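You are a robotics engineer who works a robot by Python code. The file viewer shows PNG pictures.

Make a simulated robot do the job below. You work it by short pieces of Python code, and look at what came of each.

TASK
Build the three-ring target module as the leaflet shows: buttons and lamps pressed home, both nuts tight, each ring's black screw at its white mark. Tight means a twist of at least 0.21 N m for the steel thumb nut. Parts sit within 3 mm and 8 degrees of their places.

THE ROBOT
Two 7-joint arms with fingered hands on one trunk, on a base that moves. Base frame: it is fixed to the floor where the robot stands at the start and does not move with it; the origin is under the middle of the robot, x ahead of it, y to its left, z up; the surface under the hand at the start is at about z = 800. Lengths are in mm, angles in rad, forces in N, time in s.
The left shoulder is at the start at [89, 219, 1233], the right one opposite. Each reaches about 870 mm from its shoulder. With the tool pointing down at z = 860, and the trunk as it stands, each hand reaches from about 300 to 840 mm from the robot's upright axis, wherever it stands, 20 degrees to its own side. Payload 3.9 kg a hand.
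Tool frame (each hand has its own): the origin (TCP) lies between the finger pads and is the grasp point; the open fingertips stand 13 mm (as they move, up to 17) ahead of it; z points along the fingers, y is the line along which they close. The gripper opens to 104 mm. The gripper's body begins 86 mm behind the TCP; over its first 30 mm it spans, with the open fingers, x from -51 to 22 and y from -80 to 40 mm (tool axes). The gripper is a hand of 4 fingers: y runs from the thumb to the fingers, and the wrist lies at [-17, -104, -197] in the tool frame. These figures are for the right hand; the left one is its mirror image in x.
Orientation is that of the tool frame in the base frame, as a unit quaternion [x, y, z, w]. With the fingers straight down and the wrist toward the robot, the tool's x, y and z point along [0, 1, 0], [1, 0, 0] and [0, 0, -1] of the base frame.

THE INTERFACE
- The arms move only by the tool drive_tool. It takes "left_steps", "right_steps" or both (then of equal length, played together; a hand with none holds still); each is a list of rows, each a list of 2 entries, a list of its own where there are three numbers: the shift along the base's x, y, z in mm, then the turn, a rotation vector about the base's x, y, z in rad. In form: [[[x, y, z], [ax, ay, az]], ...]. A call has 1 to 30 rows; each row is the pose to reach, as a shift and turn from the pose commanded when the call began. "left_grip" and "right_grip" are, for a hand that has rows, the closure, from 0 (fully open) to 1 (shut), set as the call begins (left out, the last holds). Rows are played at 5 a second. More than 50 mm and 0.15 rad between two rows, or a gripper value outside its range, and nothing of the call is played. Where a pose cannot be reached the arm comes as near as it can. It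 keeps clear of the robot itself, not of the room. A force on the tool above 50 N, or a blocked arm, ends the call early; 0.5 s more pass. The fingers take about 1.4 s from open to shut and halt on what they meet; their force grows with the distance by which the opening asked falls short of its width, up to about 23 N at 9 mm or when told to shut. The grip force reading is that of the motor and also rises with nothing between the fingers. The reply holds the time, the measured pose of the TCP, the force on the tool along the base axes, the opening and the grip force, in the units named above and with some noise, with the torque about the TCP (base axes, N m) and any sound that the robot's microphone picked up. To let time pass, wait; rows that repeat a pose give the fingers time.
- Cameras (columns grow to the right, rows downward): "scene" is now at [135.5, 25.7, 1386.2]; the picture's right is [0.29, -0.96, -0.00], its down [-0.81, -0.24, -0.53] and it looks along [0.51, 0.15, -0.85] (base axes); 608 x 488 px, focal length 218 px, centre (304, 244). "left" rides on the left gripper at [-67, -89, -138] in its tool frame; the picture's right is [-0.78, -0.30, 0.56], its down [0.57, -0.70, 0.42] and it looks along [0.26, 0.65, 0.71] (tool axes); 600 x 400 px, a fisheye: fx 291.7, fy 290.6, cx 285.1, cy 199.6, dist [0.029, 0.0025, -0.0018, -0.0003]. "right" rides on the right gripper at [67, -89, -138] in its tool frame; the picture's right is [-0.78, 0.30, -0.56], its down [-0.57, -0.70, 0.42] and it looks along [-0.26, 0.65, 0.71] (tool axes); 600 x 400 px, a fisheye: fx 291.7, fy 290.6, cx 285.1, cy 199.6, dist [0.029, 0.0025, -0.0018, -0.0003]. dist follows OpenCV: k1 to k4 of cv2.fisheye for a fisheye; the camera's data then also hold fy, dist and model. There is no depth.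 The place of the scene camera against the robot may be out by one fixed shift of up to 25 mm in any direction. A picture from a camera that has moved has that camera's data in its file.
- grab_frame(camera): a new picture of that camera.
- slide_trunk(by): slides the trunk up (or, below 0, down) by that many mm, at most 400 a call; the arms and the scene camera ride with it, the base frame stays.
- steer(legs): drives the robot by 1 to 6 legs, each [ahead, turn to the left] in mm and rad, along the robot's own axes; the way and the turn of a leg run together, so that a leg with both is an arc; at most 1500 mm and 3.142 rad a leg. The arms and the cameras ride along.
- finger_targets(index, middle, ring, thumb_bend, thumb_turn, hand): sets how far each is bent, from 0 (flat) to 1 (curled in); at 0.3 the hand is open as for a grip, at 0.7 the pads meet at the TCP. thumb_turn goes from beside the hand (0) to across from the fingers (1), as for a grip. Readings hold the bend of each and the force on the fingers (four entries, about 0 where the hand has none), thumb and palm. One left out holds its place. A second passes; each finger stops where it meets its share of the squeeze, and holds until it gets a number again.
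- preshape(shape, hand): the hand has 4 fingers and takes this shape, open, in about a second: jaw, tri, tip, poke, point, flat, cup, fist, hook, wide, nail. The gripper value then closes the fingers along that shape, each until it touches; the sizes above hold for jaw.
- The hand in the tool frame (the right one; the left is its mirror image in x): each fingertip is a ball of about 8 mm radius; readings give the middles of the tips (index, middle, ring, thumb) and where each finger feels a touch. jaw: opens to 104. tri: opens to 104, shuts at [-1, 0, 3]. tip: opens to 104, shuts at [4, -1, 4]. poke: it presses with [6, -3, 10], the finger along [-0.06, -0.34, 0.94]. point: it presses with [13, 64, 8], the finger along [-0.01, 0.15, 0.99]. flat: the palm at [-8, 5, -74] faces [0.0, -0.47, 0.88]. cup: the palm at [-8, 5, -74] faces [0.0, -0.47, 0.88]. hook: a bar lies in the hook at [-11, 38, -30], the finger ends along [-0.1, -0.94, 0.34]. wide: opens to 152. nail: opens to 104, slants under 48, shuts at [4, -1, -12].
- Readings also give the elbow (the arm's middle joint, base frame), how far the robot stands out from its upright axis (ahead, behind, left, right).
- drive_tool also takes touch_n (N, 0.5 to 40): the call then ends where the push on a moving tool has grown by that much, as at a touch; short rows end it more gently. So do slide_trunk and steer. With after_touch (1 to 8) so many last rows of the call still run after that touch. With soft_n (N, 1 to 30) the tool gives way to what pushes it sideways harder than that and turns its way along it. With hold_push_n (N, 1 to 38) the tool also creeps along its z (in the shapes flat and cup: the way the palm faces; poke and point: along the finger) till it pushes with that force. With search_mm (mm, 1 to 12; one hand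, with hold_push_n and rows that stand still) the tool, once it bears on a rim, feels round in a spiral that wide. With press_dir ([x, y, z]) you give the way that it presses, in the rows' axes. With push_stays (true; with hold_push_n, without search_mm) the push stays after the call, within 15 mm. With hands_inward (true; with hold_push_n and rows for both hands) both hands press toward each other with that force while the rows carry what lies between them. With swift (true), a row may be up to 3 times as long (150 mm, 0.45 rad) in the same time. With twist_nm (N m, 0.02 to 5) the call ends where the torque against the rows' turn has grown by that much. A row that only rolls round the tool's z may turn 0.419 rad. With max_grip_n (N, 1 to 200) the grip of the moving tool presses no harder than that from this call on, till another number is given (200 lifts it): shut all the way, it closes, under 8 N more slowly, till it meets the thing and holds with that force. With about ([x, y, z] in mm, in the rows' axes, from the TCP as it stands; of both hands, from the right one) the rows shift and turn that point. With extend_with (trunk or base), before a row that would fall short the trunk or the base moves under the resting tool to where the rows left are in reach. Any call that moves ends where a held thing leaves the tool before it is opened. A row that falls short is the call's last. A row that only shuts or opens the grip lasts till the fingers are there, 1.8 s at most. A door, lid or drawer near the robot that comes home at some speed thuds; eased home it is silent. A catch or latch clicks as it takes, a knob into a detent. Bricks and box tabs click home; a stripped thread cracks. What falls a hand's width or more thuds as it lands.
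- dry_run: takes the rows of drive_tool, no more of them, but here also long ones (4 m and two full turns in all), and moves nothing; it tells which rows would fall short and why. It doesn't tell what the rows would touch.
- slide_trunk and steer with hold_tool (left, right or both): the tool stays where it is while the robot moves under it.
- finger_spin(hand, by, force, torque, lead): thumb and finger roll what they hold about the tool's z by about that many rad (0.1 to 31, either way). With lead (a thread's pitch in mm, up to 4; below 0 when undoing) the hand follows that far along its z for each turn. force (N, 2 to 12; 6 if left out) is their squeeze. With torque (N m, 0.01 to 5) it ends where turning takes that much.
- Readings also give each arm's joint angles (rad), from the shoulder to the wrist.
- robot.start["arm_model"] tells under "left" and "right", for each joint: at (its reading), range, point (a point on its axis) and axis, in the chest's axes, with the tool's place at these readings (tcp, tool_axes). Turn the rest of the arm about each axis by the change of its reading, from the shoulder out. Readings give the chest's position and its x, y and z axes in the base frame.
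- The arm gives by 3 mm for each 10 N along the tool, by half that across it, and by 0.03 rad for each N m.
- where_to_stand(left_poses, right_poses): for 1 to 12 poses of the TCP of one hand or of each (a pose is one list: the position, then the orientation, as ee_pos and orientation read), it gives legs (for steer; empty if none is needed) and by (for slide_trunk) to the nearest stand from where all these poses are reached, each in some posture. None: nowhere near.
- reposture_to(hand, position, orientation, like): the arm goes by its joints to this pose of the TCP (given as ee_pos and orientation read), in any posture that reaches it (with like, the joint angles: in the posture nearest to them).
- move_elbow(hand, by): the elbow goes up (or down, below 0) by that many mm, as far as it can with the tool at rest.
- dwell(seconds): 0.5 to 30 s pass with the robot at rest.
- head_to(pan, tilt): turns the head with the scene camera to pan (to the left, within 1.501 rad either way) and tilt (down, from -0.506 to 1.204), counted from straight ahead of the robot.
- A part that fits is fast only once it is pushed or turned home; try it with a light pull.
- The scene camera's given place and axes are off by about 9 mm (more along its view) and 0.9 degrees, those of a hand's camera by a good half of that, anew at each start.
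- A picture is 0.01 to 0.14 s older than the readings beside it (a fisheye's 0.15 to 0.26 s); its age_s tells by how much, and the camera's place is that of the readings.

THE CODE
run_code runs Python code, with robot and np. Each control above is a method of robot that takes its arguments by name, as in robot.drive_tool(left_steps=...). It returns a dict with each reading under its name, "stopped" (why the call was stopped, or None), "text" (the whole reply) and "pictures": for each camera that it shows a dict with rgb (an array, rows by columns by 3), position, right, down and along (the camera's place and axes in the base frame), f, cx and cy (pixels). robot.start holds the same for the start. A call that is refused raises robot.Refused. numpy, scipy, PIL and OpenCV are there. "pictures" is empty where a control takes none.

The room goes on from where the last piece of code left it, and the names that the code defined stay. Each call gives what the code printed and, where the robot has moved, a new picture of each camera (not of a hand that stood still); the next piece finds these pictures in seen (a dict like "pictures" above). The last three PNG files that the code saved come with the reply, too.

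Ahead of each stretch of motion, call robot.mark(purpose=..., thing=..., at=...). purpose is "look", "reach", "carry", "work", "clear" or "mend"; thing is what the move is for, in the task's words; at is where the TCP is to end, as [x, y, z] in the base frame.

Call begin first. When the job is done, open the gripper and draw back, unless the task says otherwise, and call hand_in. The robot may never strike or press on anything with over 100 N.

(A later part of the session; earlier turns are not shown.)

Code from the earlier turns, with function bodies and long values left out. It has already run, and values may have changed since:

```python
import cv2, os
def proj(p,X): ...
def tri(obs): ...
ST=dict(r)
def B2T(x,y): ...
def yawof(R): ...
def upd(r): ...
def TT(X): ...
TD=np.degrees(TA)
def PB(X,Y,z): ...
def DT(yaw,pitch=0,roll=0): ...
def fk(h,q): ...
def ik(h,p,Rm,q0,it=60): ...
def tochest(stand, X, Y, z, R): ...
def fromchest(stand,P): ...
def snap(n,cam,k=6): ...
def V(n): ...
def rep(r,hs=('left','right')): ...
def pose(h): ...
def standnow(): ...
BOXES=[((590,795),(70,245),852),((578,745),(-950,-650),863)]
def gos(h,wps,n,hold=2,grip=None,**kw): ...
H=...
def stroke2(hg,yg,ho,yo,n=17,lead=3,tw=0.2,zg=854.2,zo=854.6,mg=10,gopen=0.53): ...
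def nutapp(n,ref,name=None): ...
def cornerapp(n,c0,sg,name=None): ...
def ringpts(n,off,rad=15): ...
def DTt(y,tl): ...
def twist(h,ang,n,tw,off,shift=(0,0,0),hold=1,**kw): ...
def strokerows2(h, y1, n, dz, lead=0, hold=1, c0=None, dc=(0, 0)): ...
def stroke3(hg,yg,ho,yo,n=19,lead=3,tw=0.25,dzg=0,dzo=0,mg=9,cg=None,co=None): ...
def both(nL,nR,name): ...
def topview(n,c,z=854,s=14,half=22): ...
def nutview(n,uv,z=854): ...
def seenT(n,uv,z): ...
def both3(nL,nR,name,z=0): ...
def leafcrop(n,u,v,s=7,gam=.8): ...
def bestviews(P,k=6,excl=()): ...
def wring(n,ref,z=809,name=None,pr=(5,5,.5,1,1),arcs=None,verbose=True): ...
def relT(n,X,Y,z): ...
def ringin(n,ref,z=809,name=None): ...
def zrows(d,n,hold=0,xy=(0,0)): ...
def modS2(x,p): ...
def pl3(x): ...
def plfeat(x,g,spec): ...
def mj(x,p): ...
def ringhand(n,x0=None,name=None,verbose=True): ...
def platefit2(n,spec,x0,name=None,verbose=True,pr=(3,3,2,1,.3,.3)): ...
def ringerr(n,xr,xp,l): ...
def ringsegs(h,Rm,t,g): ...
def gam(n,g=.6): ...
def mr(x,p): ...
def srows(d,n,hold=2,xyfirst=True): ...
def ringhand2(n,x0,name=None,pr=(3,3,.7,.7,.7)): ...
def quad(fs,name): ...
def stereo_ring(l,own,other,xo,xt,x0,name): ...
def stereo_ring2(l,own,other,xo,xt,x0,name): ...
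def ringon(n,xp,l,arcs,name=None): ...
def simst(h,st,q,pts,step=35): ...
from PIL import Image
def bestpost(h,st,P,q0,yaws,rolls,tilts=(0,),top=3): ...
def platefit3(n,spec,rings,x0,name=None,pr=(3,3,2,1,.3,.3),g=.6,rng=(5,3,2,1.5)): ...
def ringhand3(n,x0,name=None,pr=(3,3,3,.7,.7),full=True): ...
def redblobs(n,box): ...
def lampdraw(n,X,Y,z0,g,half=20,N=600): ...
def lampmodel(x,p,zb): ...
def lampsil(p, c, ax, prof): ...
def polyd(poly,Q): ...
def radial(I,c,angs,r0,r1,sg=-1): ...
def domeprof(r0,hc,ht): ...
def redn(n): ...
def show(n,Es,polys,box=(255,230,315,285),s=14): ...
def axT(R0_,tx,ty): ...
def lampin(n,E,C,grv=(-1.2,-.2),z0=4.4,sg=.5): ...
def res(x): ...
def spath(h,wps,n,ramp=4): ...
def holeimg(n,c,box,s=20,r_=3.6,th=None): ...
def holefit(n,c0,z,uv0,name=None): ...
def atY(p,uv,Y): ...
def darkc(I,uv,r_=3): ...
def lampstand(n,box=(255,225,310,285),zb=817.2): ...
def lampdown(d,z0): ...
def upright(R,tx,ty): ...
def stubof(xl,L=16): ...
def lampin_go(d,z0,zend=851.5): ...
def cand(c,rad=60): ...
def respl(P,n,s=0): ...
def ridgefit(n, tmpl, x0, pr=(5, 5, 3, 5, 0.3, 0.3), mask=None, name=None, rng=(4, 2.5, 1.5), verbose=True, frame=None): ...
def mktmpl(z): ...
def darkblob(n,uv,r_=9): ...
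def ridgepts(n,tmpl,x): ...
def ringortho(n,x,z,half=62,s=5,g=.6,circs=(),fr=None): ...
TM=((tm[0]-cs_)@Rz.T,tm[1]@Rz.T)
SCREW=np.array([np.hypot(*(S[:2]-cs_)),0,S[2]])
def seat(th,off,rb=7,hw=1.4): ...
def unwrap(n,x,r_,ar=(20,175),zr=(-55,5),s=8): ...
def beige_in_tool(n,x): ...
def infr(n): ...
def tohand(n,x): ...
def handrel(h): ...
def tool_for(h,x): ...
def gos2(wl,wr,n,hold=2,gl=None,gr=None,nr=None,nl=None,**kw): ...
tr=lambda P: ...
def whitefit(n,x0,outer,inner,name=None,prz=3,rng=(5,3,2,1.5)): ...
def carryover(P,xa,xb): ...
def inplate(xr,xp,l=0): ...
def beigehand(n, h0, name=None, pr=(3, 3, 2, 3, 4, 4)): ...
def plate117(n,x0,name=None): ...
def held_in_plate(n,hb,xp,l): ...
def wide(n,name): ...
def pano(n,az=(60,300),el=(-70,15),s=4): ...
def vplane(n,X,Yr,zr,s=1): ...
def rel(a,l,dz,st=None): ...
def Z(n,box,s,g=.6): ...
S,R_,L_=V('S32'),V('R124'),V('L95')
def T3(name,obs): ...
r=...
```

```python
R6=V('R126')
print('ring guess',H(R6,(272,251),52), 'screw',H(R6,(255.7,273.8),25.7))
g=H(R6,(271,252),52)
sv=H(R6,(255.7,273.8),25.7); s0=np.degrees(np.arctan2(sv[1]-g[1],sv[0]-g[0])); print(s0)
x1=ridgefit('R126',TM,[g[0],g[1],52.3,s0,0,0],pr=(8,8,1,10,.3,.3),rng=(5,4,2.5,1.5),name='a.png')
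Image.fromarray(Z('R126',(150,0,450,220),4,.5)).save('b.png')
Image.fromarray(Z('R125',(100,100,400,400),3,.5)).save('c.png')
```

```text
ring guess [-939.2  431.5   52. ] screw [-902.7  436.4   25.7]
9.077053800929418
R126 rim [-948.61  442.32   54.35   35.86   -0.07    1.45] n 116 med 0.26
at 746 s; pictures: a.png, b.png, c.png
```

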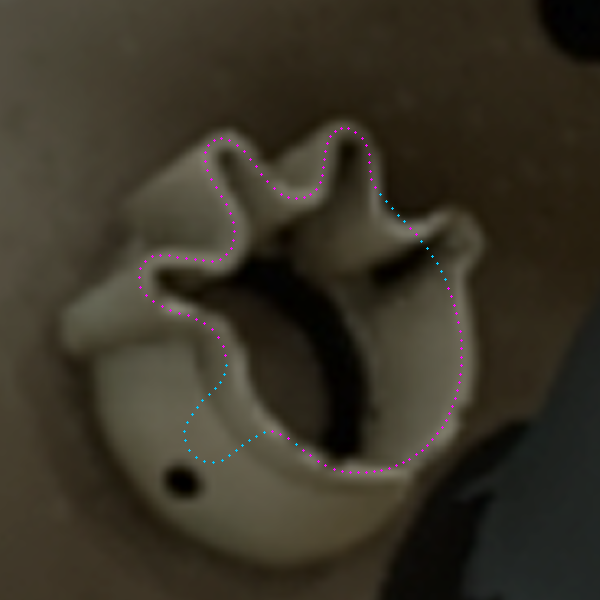

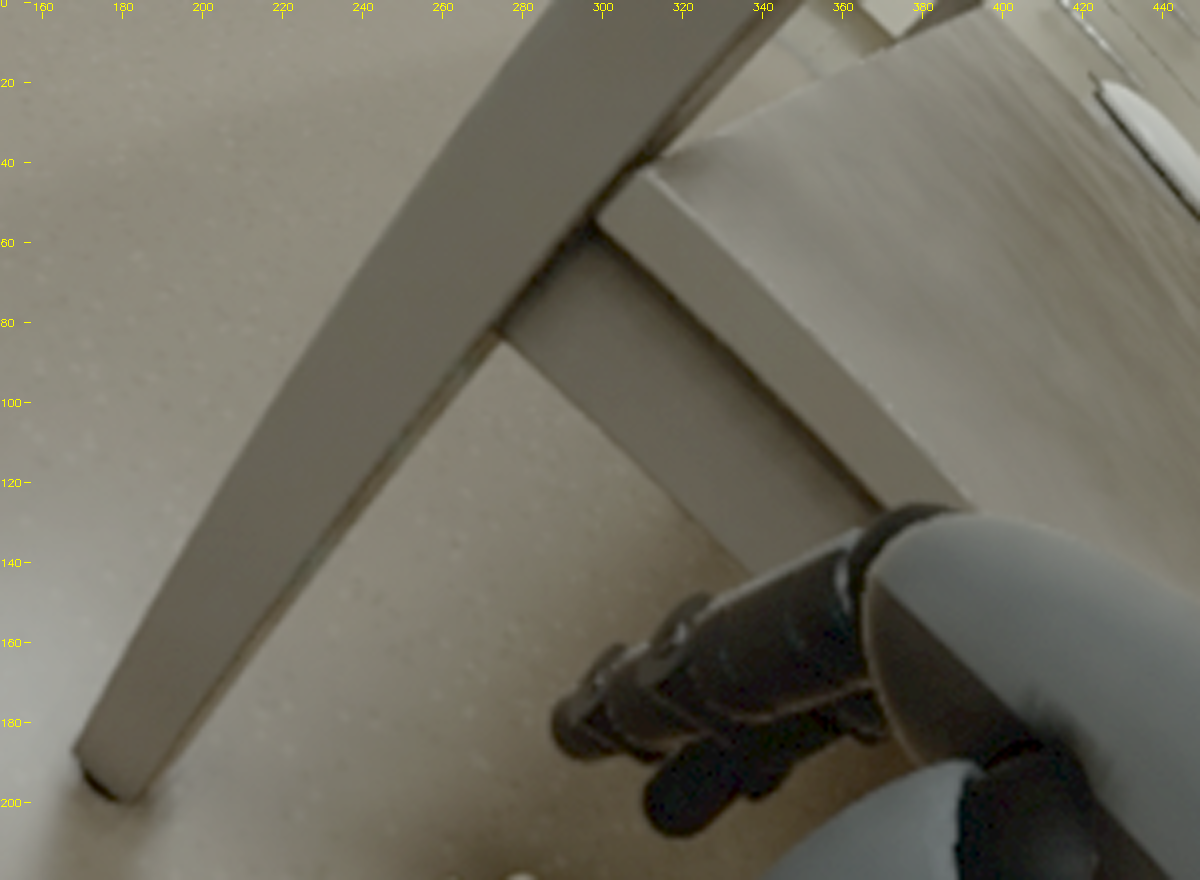

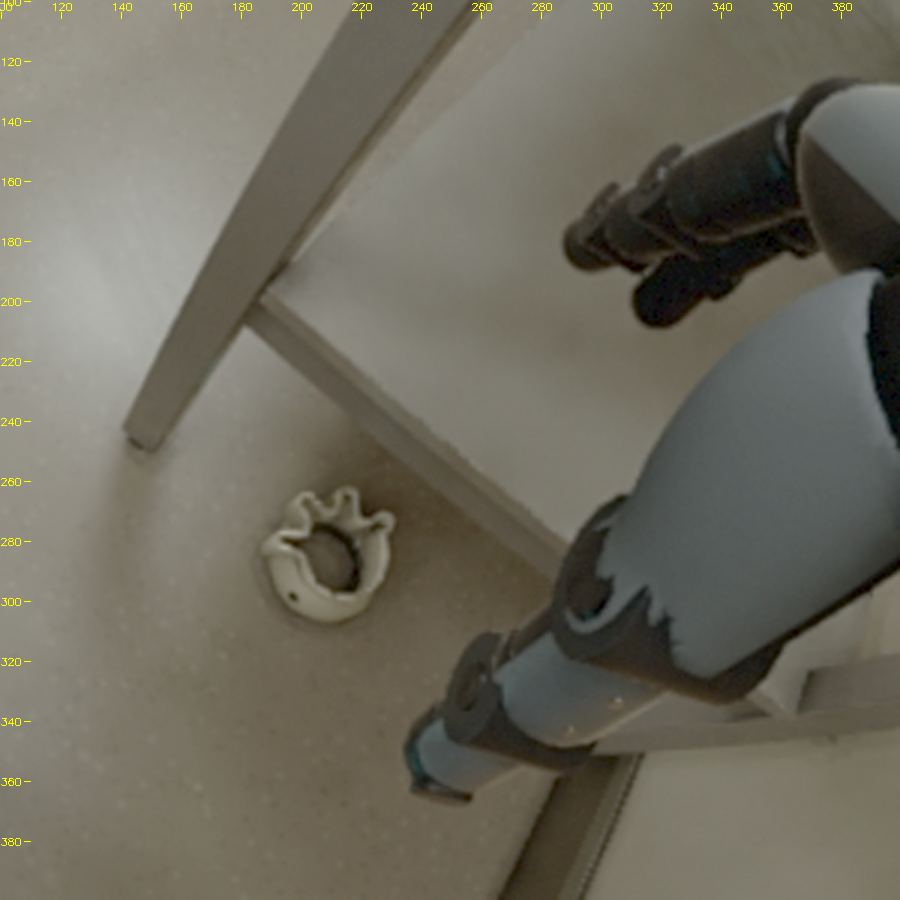

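```python
x1=ridgefit('R126',TM,[-948.5,442,52.3,-8,0,0],pr=(8,8,1,10,.3,.3),rng=(4,2.5,1.5),name='a.png')
Rm,t=pl3(x1); print('screw px',proj(R6,t+Rm.apply(SCREW)))
x1b=ridgefit('R126',TM,x1,pr=(8,8,8,10,3,3),rng=(2.5,1.5))
R5=V('R125'); x15=ridgefit('R125',TM,x1,pr=(8,8,1,10,.3,.3),rng=(3,2,1.5))
T3('shelf top corner',[(R6,310.8,42),(R5,187.5,198.3)])
T3('rail bottom corner',[(R6,274.5,82.5),(R5,181,206.8)])
T3('leg foot',[(R6,168,186),(R5,140.3,242.5)])
T3('screw',[(R6,255.7,273.8),(R5,197,298.3)])
# right-hand side profile from old left-camera views
def toolplane(n,Ptool,Rtool,x0=-17,yr=(-220,100),zr=(-330,30),s=2):
    p=gam(n,.6); Y,Zz=np.meshgrid(np.arange(yr[0],yr[1],1/s),np.arange(zr[0],zr[1],1/s)); P=Rtool.apply(np.c_[np.full(Y.size,x0),Y.ravel(),Zz.ravel()])+Ptool
    uv=proj(p,P).astype(np.float32).reshape(*Y.shape,2); im=cv2.remap(p['rgb'],uv[...,0],uv[...,1],cv2.INTER_CUBIC)
    for y in range(-200,100,50):
        for z in range(-300,30,50): cv2.drawMarker(im,(int((y-yr[0])*s),int((z-zr[0])*s)),(0,255,255),cv2.MARKER_CROSS,6)
        cv2.putText(im,str(y),(int((y-yr[0])*s)-12,12),0,.4,(0,255,255),1)
    for z in range(-300,30,50): cv2.putText(im,str(z),(2,int((z-zr[0])*s)+4),0,.4,(0,255,255),1)
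    return im
pL,RL=pose('left'); pR,RR=pose('right')
Image.fromarray(np.hstack([toolplane('S34',pL,RL,17),toolplane('S34',pR,RR,-17)])).save('b.png')
print(RL.inv().apply(V('S34')['position']-pL),RR.inv().apply(V('S34')['position']-pR))
```

```text
R126 rim [-949.44  442.53   51.9    -9.63   -0.43    0.14] n 150 med 0.2
screw px [254.325 273.431]
R126 rim [-950.58  443.02   50.26   -9.69   -0.56    0.78] n 150 med 0.2
R125 rim [-949.49  445.52   51.82  -10.76   -0.46    0.03] n 145 med 0.18
shelf top corner [-917.5  278.4  339.2] [array([1.3, 1.1]), array([-0.7, -0.5])]
rail bottom corner [-932.8  275.4  277.5] [array([1.2, 1. ]), array([-0.7, -0.5])]
leg foot [-920.5  242.    21.9] [array([1.1, 0.6]), array([-0.7, -0.4])]
screw [-906.6  439.1   18.1] [array([0.1, 0.2]), array([-0.1, -0.1])]
[-380.971   84.819 -497.333] [ 252.189 -282.517 -518.28 ]
at 746 s; pictures: a.png, b.png
```

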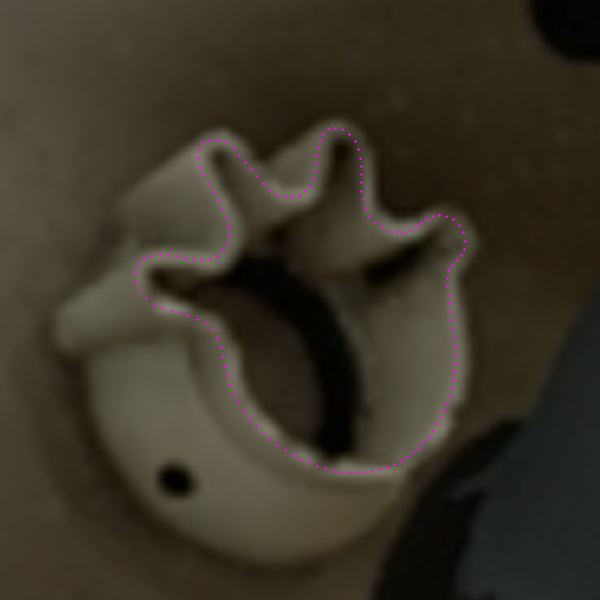

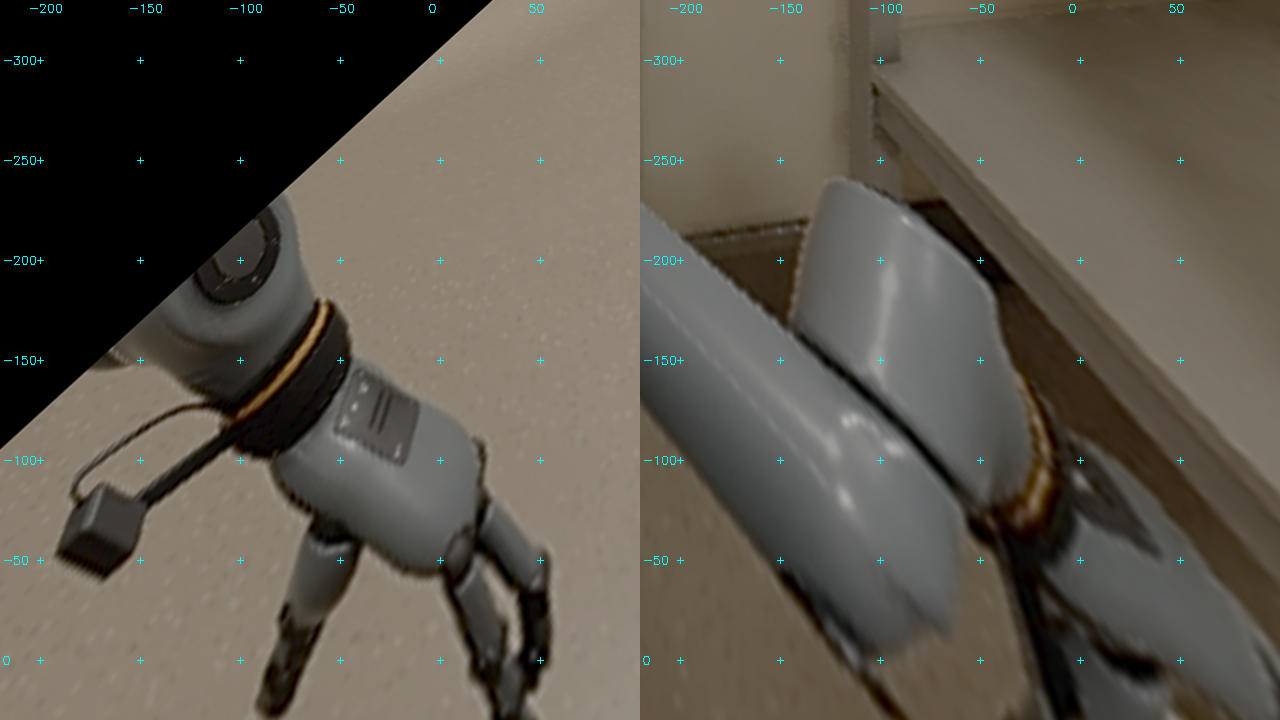

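```python
P_=TM[0]; rr=np.hypot(*P_.T); aa=np.degrees(np.arctan2(P_[:,1],P_[:,0]))
from scipy.spatial import cKDTree
# where do two 8 mm balls 22 mm apart stop when they come in along direction a?
dense=np.vstack([np.linspace(P_[i],P_[(i+1)%150],6) for i in range(150)]); kd=cKDTree(dense)
def stop(a,off):
    u=np.array([np.cos(np.radians(a)),np.sin(np.radians(a))]); v=np.array([-u[1],u[0]])
    for r_ in np.arange(75,30,-.1):
        if kd.query(u*r_+v*off)[0]<9.5: return round(r_,1)
for a in (-79,-76.3,-74,-168,-166,-164.3,-162): print(a,stop(a,11.3),stop(a,-11.3),'thumb',stop(a+180,0))
s=x1[3]; yaw=s-164.5; u=np.array([np.cos(np.radians(yaw)),np.sin(np.radians(yaw))]); hov=np.r_[x1[:2]+5.5*u,78]; print(yaw,hov)
wps=[(PB(-830,418,155),DT(yaw)),(PB(-890,440,92),DT(yaw)),(PB(*hov),DT(yaw))]
rows=spath('right',wps,14); d=robot.dry_run(right_steps=rows); print(d['text'][:300])
p0,R0=pose('right'); print(np.array([TT(p0+np.array(w[0])) for w in rows]).round())
q=np.array(ST['right_joint angles']); st=standnow()
for w in rows[1::3]:
    P=TT(p0+np.array(w[0])); p_,Rm=tochest(st,*P,DT(yaw)); q,ok=ik('right',p_,Rm,q); print(P,ok,q.round(2),fromchest(st,fk('right',q)[2][3]).round())
```

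```text
-79 57.4 62.3 thumb 46.8
-76.3 59.9 60.3 thumb 46.9
-74 61.5 57.9 thumb 47.0
-168 58.0 62.0 thumb 45.1
-166 59.9 60.7 thumb 45.1
-164.3 61.5 59.3 thumb 45.1
-162 63.0 57.3 thumb 45.2
-174.12918814430384 [-954.915  441.968   78.   ]
every row is in reach
right fingertips at the last pose, as now bent (base frame): [[-1089.0, 134.0, 75.0], [-1097.0, 156.0, 74.0], [-1043.0, 198.0, 132.0], [-983.0, 190.0, 77.0]]
[[-783.  365.  287.]
 [-785.  372.  272.]
 [-789.  381.  250.]
 [-796.  392.  226.]
 [-805.  402.  202.]
 [-816.  410.  179.]
 [-829.  418.  157.]
 [-844.  424.  134.]
 [-863.  432.  111.]
 [-885.  438.   94.]
 [-908.  443.   86.]
 [-932.  443.   80.]
 [-949.  442.   78.]
 [-955.  442.   78.]]
[-784.9  371.6  271.9] True [-0.22  1.07 -0.5   2.36  0.23 -1.03  0.91] [-403.  606.  492.]
[-805.3  401.5  202. ] True [-0.19  1.01 -0.56  2.11  0.19 -0.84  0.86] [-406.  595.  475.]
[-844.2  424.2  133.7] True [-0.06  0.9  -0.64  1.8   0.21 -0.68  0.8 ] [-437.  573.  447.]
[-908.4  443.    85.5] True [ 0.17  0.78 -0.74  1.42  0.32 -0.54  0.7 ] [-498.  544.  430.]
[-954.9  442.    78. ] True [ 0.33  0.7  -0.8   1.21  0.43 -0.5   0.62] [-544.  522.  430.]
at 746 s; pictures: scene
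```

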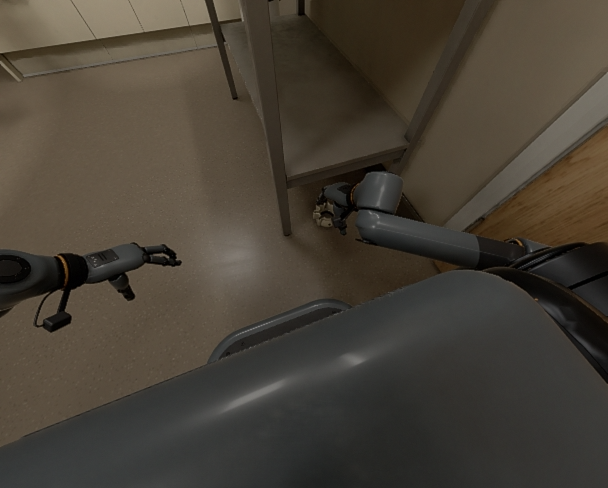

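```python
yaw=s-165.5; u=np.array([np.cos(np.radians(yaw)),np.sin(np.radians(yaw))]); hov=np.r_[x1[:2]+7*u,78]
robot.mark(purpose='reach',thing='fallen beige ring',at=PB(hov[0],hov[1],48).round().tolist())
r=gos('right',[(PB(-830,418,155),DT(yaw)),(PB(-890,440,92),DT(yaw)),(PB(*hov),DT(yaw))],14,hold=2)
print(standnow())
snap('R127','right'); snap('L98','left'); snap('S35','scene')
x2=ridgefit('R127',TM,x1,pr=(6,6,4,6,1,1),rng=(8,5,2.5,1.5),name='a.png'); print(tohand('R127',x2).round(1))
Image.fromarray(Z('L98',(160,0,460,160),4,.55)).save('b.png')
Image.fromarray(cv2.resize(gam('R127',.55)['rgb'],None,fx=2,fy=2,interpolation=cv2.INTER_CUBIC)).save('c.png')
```

```text
t 749.5 stopped: None
  right T [-957.9  443.2   78. ] yawT -174.8 tiltT [-0.   0.2] F [0.4 0.1 0. ] Tq [-0.01 -0.02  0.  ] gap 103.4 gf 0.1 [0.1, 0.0, 0.0, 0.0, 0.0, 0.1]
(np.float64(-356.1631229178753), np.float64(137.06520299983686), np.float64(-179.6338695898316), 641.8)
R127 rim [-951.26  445.18   50.52   -9.57   -0.07    0.43] n 116 med 0.17
[ -1.9  -6.8  26.2 -75.4  -0.4   0.1]
at 750 s; pictures: scene, right, a.png, b.png, c.png
```

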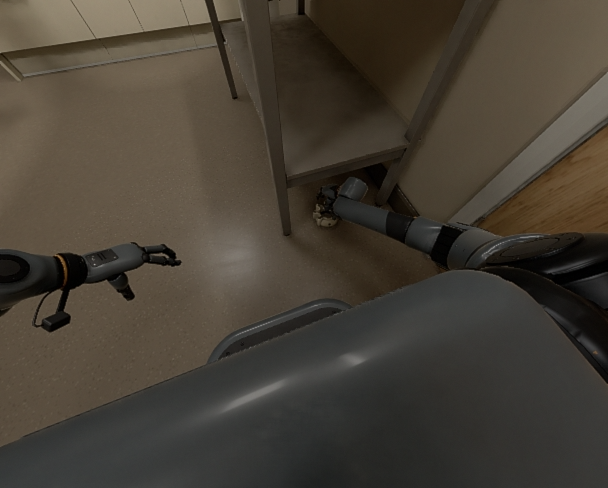

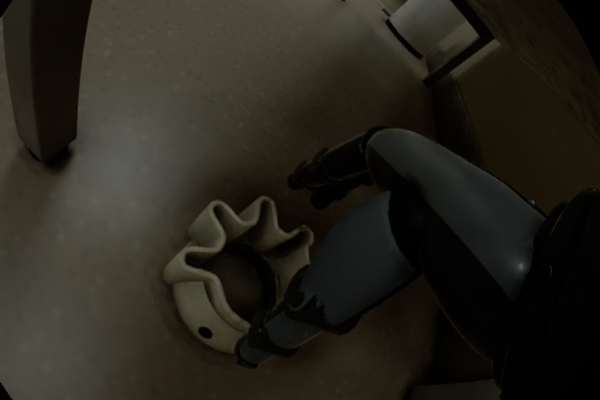

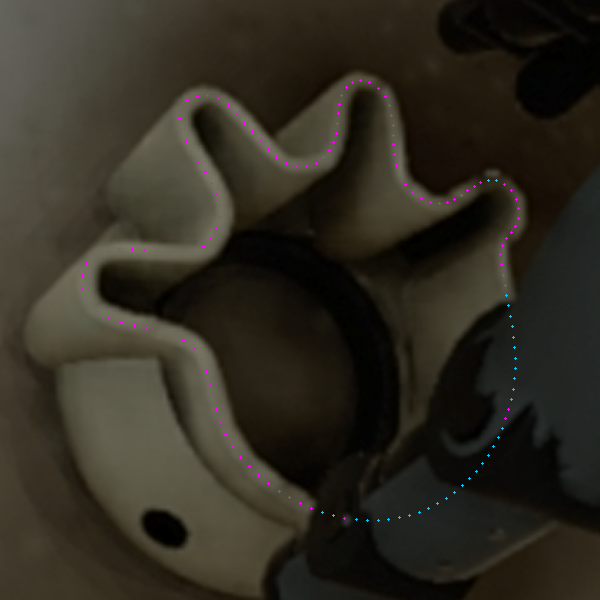

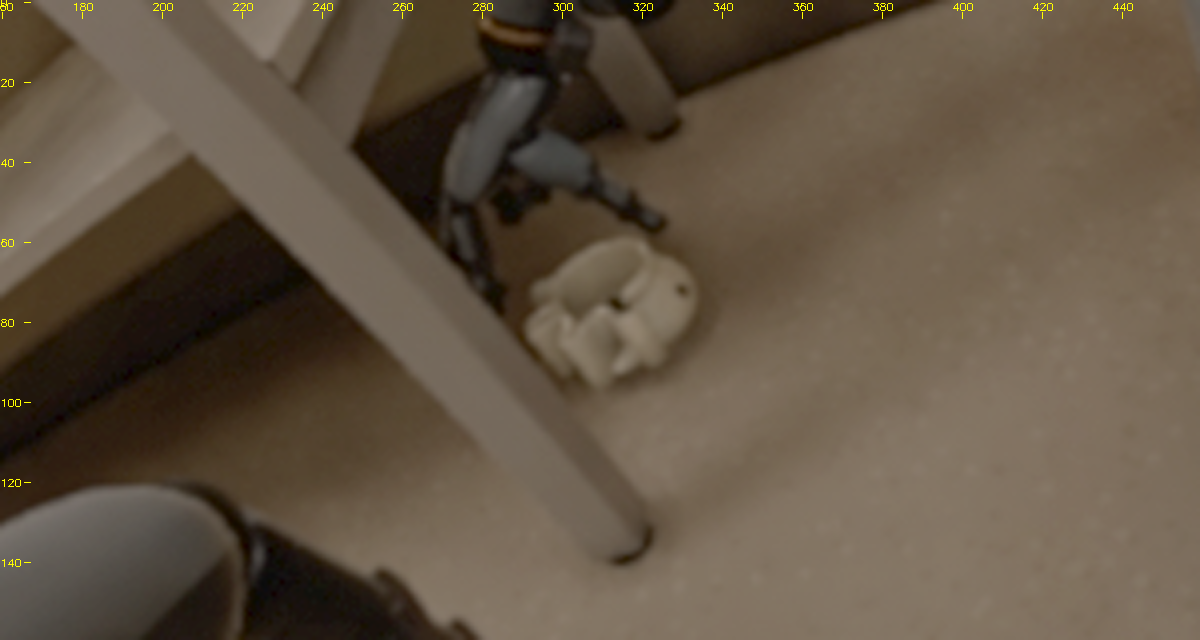

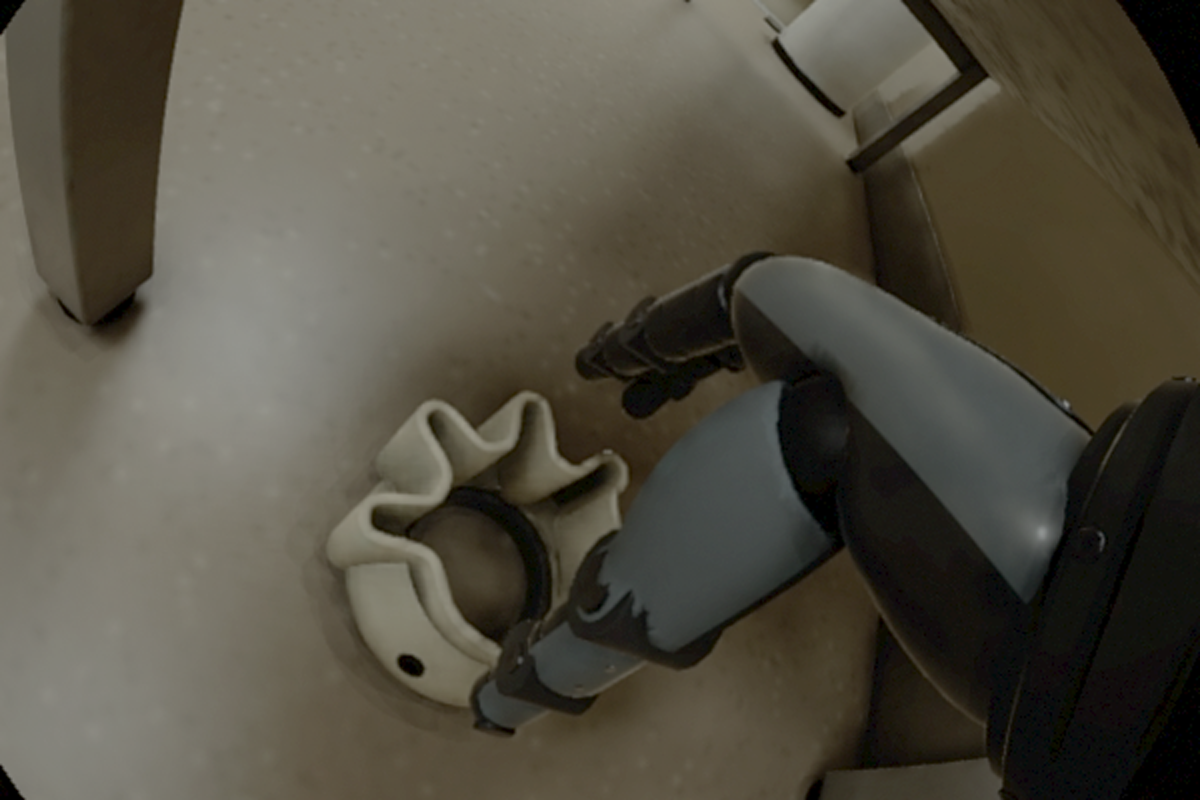

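```python
rows=srows((-0.2,2.2,-30.7),7,hold=2)
r=upd(robot.drive_tool(right_steps=rows,touch_n=4)); rep(r,('right',))
snap('R128','right')
x3=ridgefit('R128',TM,x2,pr=(4,4,3,4,1,1),rng=(6,4,2.5,1.5),name='a.png'); h3=tohand('R128',x3); print(h3.round(1))
```

```text
t 751.6 stopped: None
  right T [-957.   445.    47.2] yawT -174.8 tiltT [-0.1  0.1] F [-0.5 -0.3  0.3] Tq [-0.02 -0.02  0.  ] gap 103.4 gf 0.0 [0.1, 0.0, 0.0, 0.0, 0.1, 0.0]
R128 rim [-950.68  445.49   51.17   -9.43   -0.06    0.09] n 99 med 0.2
[  0.4  -6.1  -4.1 -75.5  -0.    0.2]
at 752 s; pictures: scene, right, a.png
```

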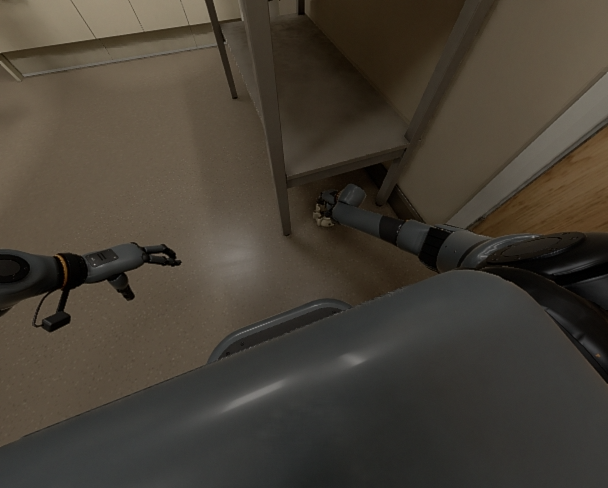

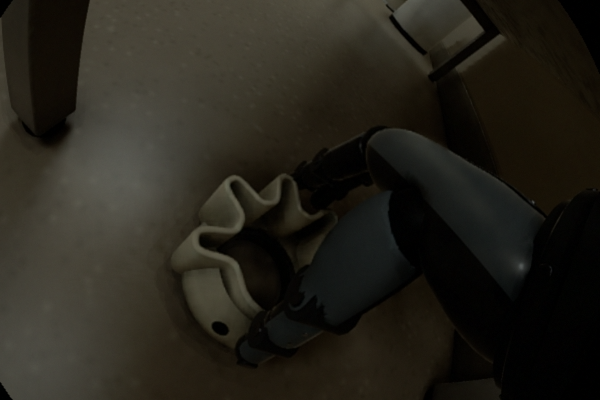

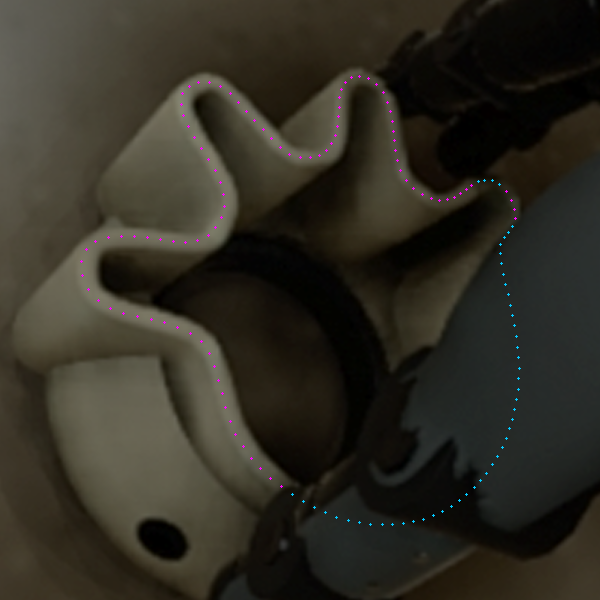

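```python
r=upd(robot.drive_tool(right_steps=[[[0,0,-0.8],[0,0,0]]]*8,right_grip=1,max_grip_n=10)); rep(r,('right',)); print(ST['right_fingertips'],r.get('right_touch'))
snap('R129','right')
h4=ridgefit('R129',TM,h3+[0,0,-.8,0,0,0],pr=(3,3,2,3,3,3),rng=(6,4,2.5,1.5),frame=infr('R129'),name='a.png'); print(h4.round(1))
```

```text
t 753.8 stopped: None
  right T [-957.2  445.    48.1] yawT -174.8 tiltT [0.1 0.1] F [ 1.2 -0.3  2.7] Tq [-0.08 -0.14  0.03] gap 89.5 gf 10.1 [4.5, 4.7, 0.0, 0.0, 9.4, 0.1]
[[10.9, 51.4, 4.7], [-11.6, 51.5, 4.3], [-30.0, -6.5, -63.4], [-0.4, -52.5, 3.0]] [[15.4, 45.7, -8.9], [-14.6, 48.3, 4.4], None, [-0.3, -45.6, 4.3]]
R129 rim [  0.4   -5.01  -3.62 -76.14  -0.97   0.25] n 97 med 0.24
[  0.4  -5.   -3.6 -76.1  -1.    0.2]
at 754 s; pictures: scene, right, a.png
```

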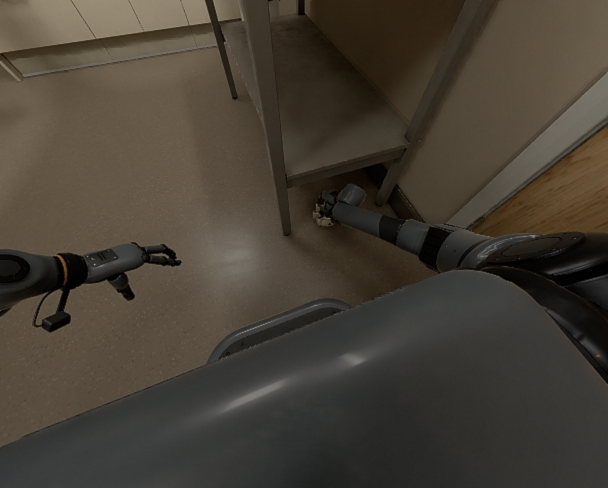

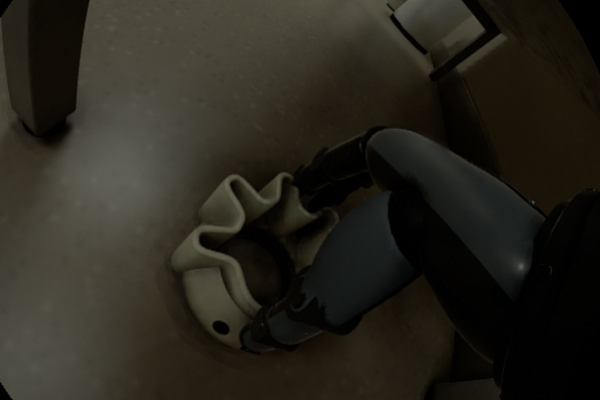

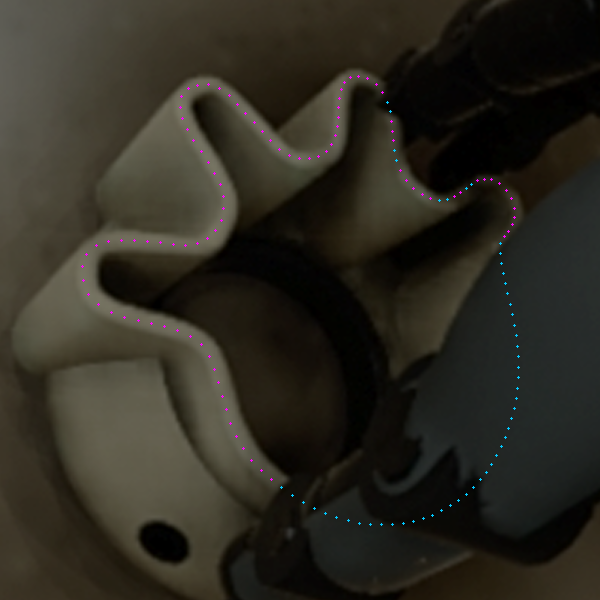

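```python
p0,R0=pose('right'); T0=TT(p0)
robot.mark(purpose='carry',thing='fallen beige ring',at=PB(398,-236,880).round().tolist())
r=gos('right',[(PB(T0[0]+1,T0[1],T0[2]+10),None),(PB(T0[0]+25,T0[1],T0[2]+18),None)],6,hold=2); print(ST['right_fingertips'],r.get('right_touch'))
snap('R130','right')
h5=ridgefit('R130',TM,h4,pr=(3,3,2,3,4,4),rng=(8,5,2.5,1.5),frame=infr('R130'),name='a.png'); print(h5.round(1))
h5=beigehand('R130',h5,name='b.png')
```

```text
t 755.5 stopped: None
  right T [-931.1  446.    64.9] yawT -174.9 tiltT [-0.1  0.2] F [-0.6  0.2 -0.7] Tq [ 0.01 -0.02  0.  ] gap 89.0 gf 10.0 [4.5, 5.4, 0.0, 0.0, 8.1, 0.0]
[[11.2, 50.4, 5.2], [-11.6, 51.5, 4.3], [-30.1, -4.9, -64.8], [0.0, -49.8, 4.6]] [[16.1, 45.4, 2.6], [-14.9, 47.8, 3.9], None, [0.1, -44.5, -1.4]]
R130 rim [  1.65  -5.17   0.88 -75.03  -3.38  -3.95] n 106 med 0.21
[  1.6  -5.2   0.9 -75.   -3.4  -4. ]
R130 in hand [  1.75  -5.43   0.38 -75.04  -3.    -4.  ] n 106 10 med 0.22 spigot [-1.89 -2.69 52.48]
at 756 s; pictures: scene, right, a.png, b.png
```

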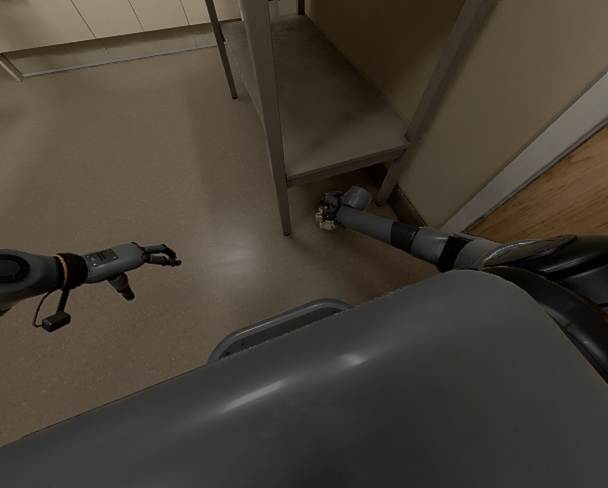

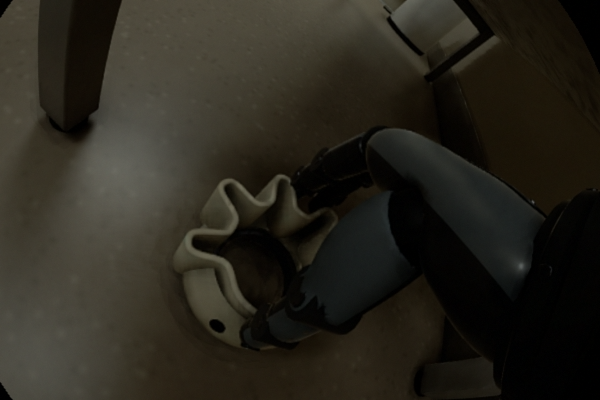

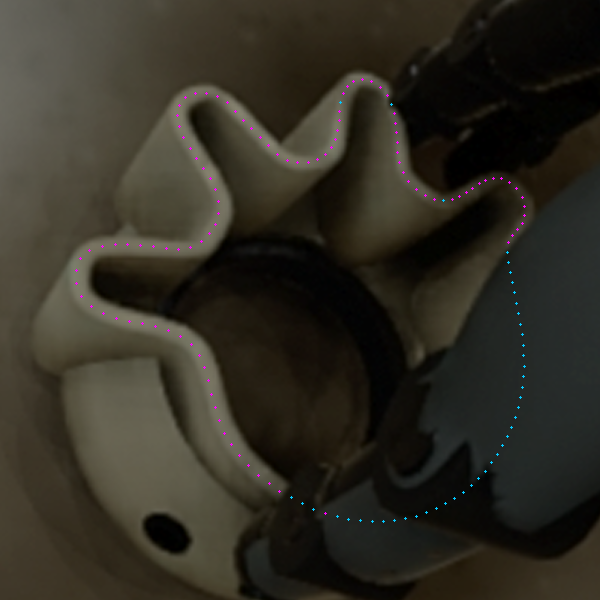

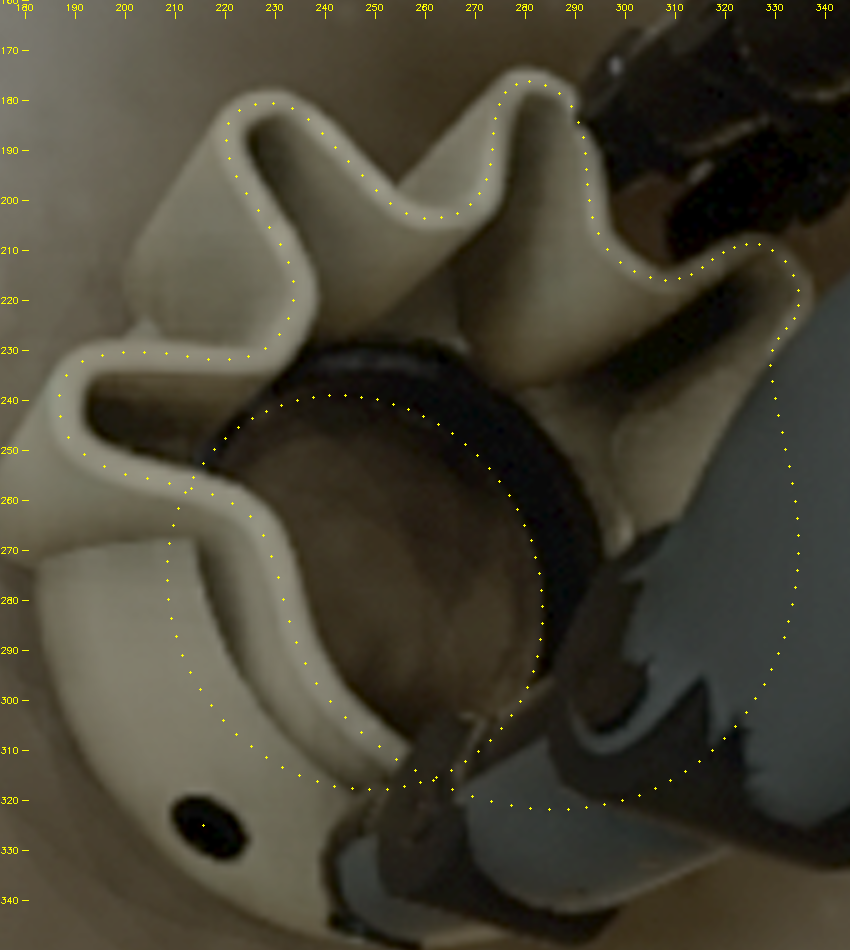

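```python
r=gos('right',[(PB(-865,438,78),None),(PB(-800,405,125),None)],9,hold=2); print(ST['right_fingertips'],r.get('right_touch'))
snap('R131','right')
h6=beigehand('R131',h5,name='b.png')
Image.fromarray(np.hstack([Z(n,(215,270,305,370),6,.45) for n in ('R130','R131')])).save('a.png')
```

```text
t 757.8 stopped: None
  right T [-799.8  405.2  124. ] yawT -174.9 tiltT [-0.1  0.2] F [-0.5 -0.2 -0.3] Tq [-0.   -0.04  0.01] gap 87.6 gf 10.3 [4.1, 5.7, 0.1, 0.0, 8.0, 0.0]
[[11.2, 50.4, 5.2], [-11.6, 51.5, 4.3], [-29.7, -5.0, -63.6], [-0.5, -50.3, 3.3]] [[15.8, 45.7, 3.1], [-14.4, 46.9, 4.5], None, [0.1, -43.7, -1.0]]
R131 in hand [  2.    -6.43  -1.55 -75.12  -1.94  -4.47] n 100 24 med 0.21 spigot [-2.08 -4.66 50.56]
at 758 s; pictures: scene, right, b.png, a.png
```

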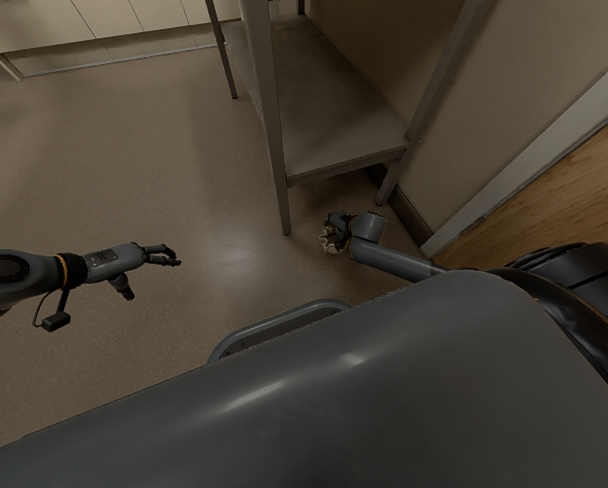

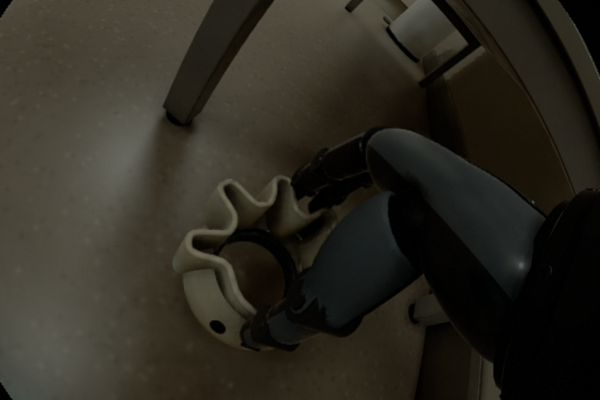

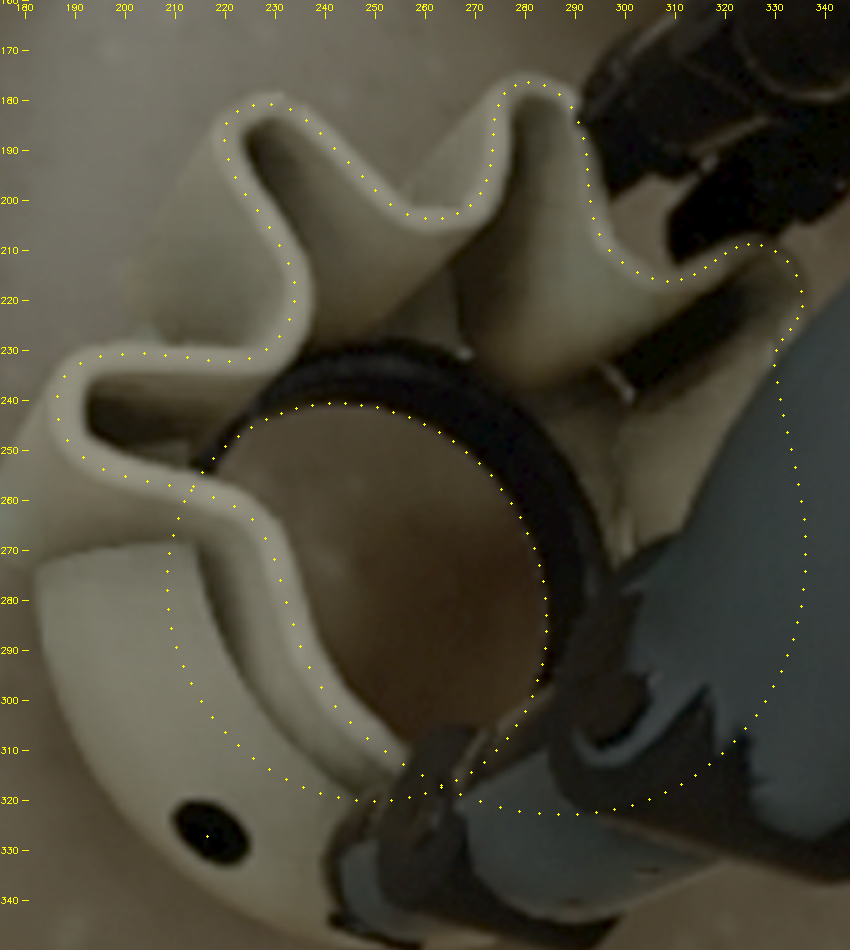

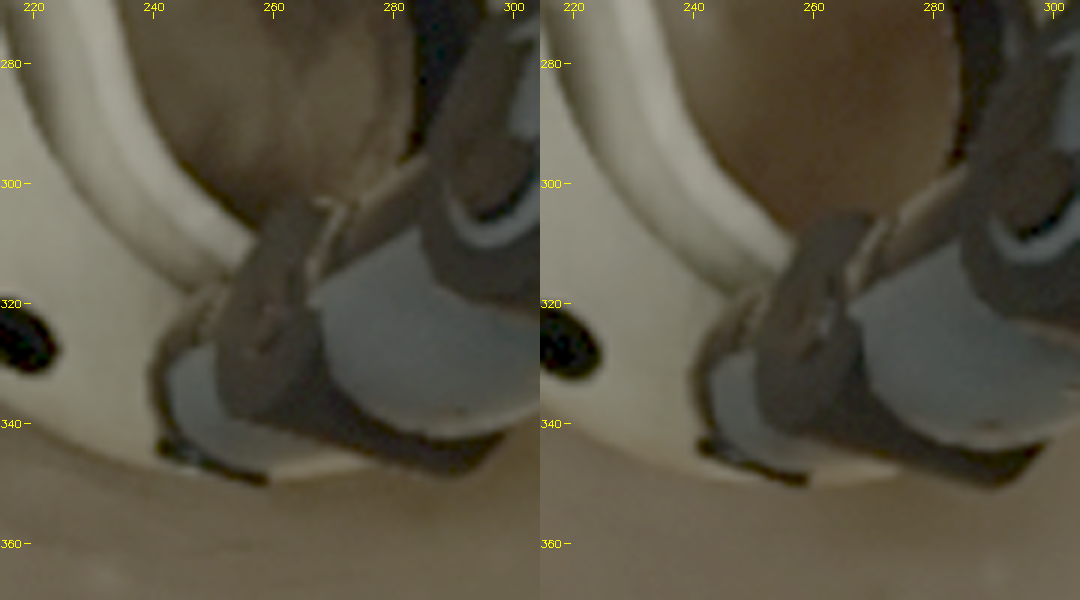

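```python
hb=h6
Pf,Rf=tool_for(hb,[393.5,-234,884.3,142.1,0,0]); print(TT(Pf),yawof(Rf)-TD,np.degrees(B2T(*Rf.as_matrix()[:2,2])))
q0=np.array([-0.206,1.107,-0.478,2.423,0.272,-1.068,0.897])
for st2 in [(-40,-60,0,1341),(-60,-60,0,1341),(-60,-100,0,1341),(-60,-40,-10,1341),(-70,-60,0,1300),(-70,-120,-5,1300)]:
    print(st2); simst('right',st2,q0,[(fromchest(st2,np.array([425,-230,-350.])),DT(st2[2]+5)),(TT(Pf)+[0,0,60],Rf),(TT(Pf),Rf)])
print(BOXES)
```

```text
[ 398.6 -238.2  882.4] -22.945528797231372 [-0.04   4.871]
(-40, -60, 0, 1341)
  [ 399. -238.  942.] True [-0.07  0.69 -0.72  2.21 -0.12 -1.42  1.34] elbow [  32. -452. 1105.] worst (145, 'mid/L') end [('mid/L', 145), ('ringf/L', 170)]
  [ 399. -238.  882.] True [-0.09  0.66 -0.77  2.04 -0.19 -1.27  1.4 ] elbow [  25. -445. 1100.] worst (114, 'mid/L') end [('mid/L', 114), ('ringf/L', 139)]
(-60, -60, 0, 1341)
  [ 399. -238.  942.] True [-0.01  0.68 -0.71  2.16 -0.08 -1.42  1.33] elbow [  30. -449. 1104.] worst (145, 'mid/L') end [('mid/L', 145), ('ringf/L', 170)]
  [ 399. -238.  882.] True [-0.03  0.65 -0.76  2.   -0.15 -1.27  1.39] elbow [  22. -442. 1098.] worst (114, 'mid/L') end [('mid/L', 114), ('ringf/L', 139)]
(-60, -100, 0, 1341)
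  [ 399. -238.  942.] True [ 0.06  0.59 -0.8   2.12 -0.13 -1.49  1.37] elbow [  47. -467. 1091.] worst (145, 'mid/L') end [('mid/L', 145), ('ringf/L', 170)]
  [ 399. -238.  882.] True [ 0.03  0.58 -0.85  1.96 -0.19 -1.33  1.43] elbow [  39. -462. 1088.] worst (114, 'mid/L') end [('mid/L', 114), ('ringf/L', 139)]
(-60, -40, -10, 1341)
  [ 399. -238.  942.] True [ 0.16  0.6  -0.82  2.06 -0.03 -1.39  1.25] elbow [  12. -425. 1097.] worst (145, 'mid/L') end [('mid/L', 145), ('ringf/L', 170)]
  [ 399. -238.  882.] True [ 0.13  0.58 -0.87  1.9  -0.1  -1.24  1.3 ] elbow [   4. -417. 1091.] worst (114, 'mid/L') end [('mid/L', 114), ('ringf/L', 139)]
(-70, -60, 0, 1300)
  [ 399. -238.  942.] True [ 0.06  0.71 -0.68  2.23  0.01 -1.52  1.32] elbow [  42. -456. 1070.] worst (145, 'mid/L') end [('mid/L', 145), ('ringf/L', 170)]
  [ 399. -238.  882.] True [ 0.03  0.69 -0.74  2.09 -0.07 -1.37  1.37] elbow [  29. -452. 1065.] worst (114, 'mid/L') end [('mid/L', 114), ('ringf/L', 139)]
(-70, -120, -5, 1300)
  [ 399. -238.  942.] True [ 0.25  0.5  -0.87  2.1  -0.07 -1.62  1.34] elbow [  64. -471. 1049.] worst (145, 'mid/L') end [('mid/L', 145), ('ringf/L', 170)]
  [ 399. -238.  882.] True [ 0.2   0.51 -0.93  1.97 -0.12 -1.46  1.4 ] elbow [  50. -471. 1045.] worst (114, 'mid/L') end [('mid/L', 114), ('ringf/L', 139)]
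[((590, 795), (70, 245), 852), ((578, 745), (-950, -650), 863)]
at 758 s; pictures: none, as the robot has not moved
```

```python
r=gos('right',[(PB(*rel(425,-230,-350)),None)],8,hold=1)
snap('R132','right',3); h7=beigehand('R132',h6); print(ST['right_fingertips'],r.get('right_touch'))
ok=abs(h7[2]-h6[2])<1.5
if ok:
    r=upd(robot.slide_trunk(by=400)); rep(r,('right',)); snap('R133','right',3); h8=beigehand('R133',h7,name='b.png'); print(ST['right_fingertips'],r.get('right_touch'),standnow())
```

```text
t 760.1 stopped: None
  right T [-782.7  363.1  293.8] yawT -174.8 tiltT [-0.1  0.2] F [-0.6 -0.2 -0.4] Tq [-0.01 -0.01 -0.01] gap 87.5 gf 10.1 [4.4, 5.8, 0.0, 0.0, 7.9, 0.0]
R132 in hand [  1.82  -6.04  -0.93 -75.07  -1.94  -4.76] n 108 30 med 0.16 spigot [-2.52 -4.27 51.16]
[[10.7, 48.9, 5.4], [-11.6, 51.5, 4.3], [-29.7, -5.0, -63.6], [-0.5, -50.3, 3.3]] [[16.3, 45.9, 3.5], [-15.0, 47.1, 4.3], None, [0.3, -43.4, -1.1]]
t 765.5 stopped: None
  right T [-783.   363.4  692.4] yawT -174.9 tiltT [-0.1  0.3] F [-0.  -0.1 -0.3] Tq [0.01 0.02 0.  ] gap 87.5 gf 10.6 [4.3, 5.5, 0.0, 0.1, 7.7, 0.0]
R133 in hand [  1.49  -5.79  -0.46 -74.88  -1.84  -3.57] n 108 30 med 0.22 spigot [-1.77 -4.11 51.71]
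[[10.7, 48.9, 5.4], [-11.6, 51.5, 4.3], [-29.7, -5.0, -63.6], [-0.5, -50.3, 3.3]] [[16.8, 45.7, 2.6], [-15.3, 47.1, 4.5], None, [0.2, -43.7, -1.1]] (np.float64(-355.87439535858675), np.float64(136.98373891875002), np.float64(-179.639373808154), 1041.3)
at 765 s; pictures: scene, right, left, b.png
```

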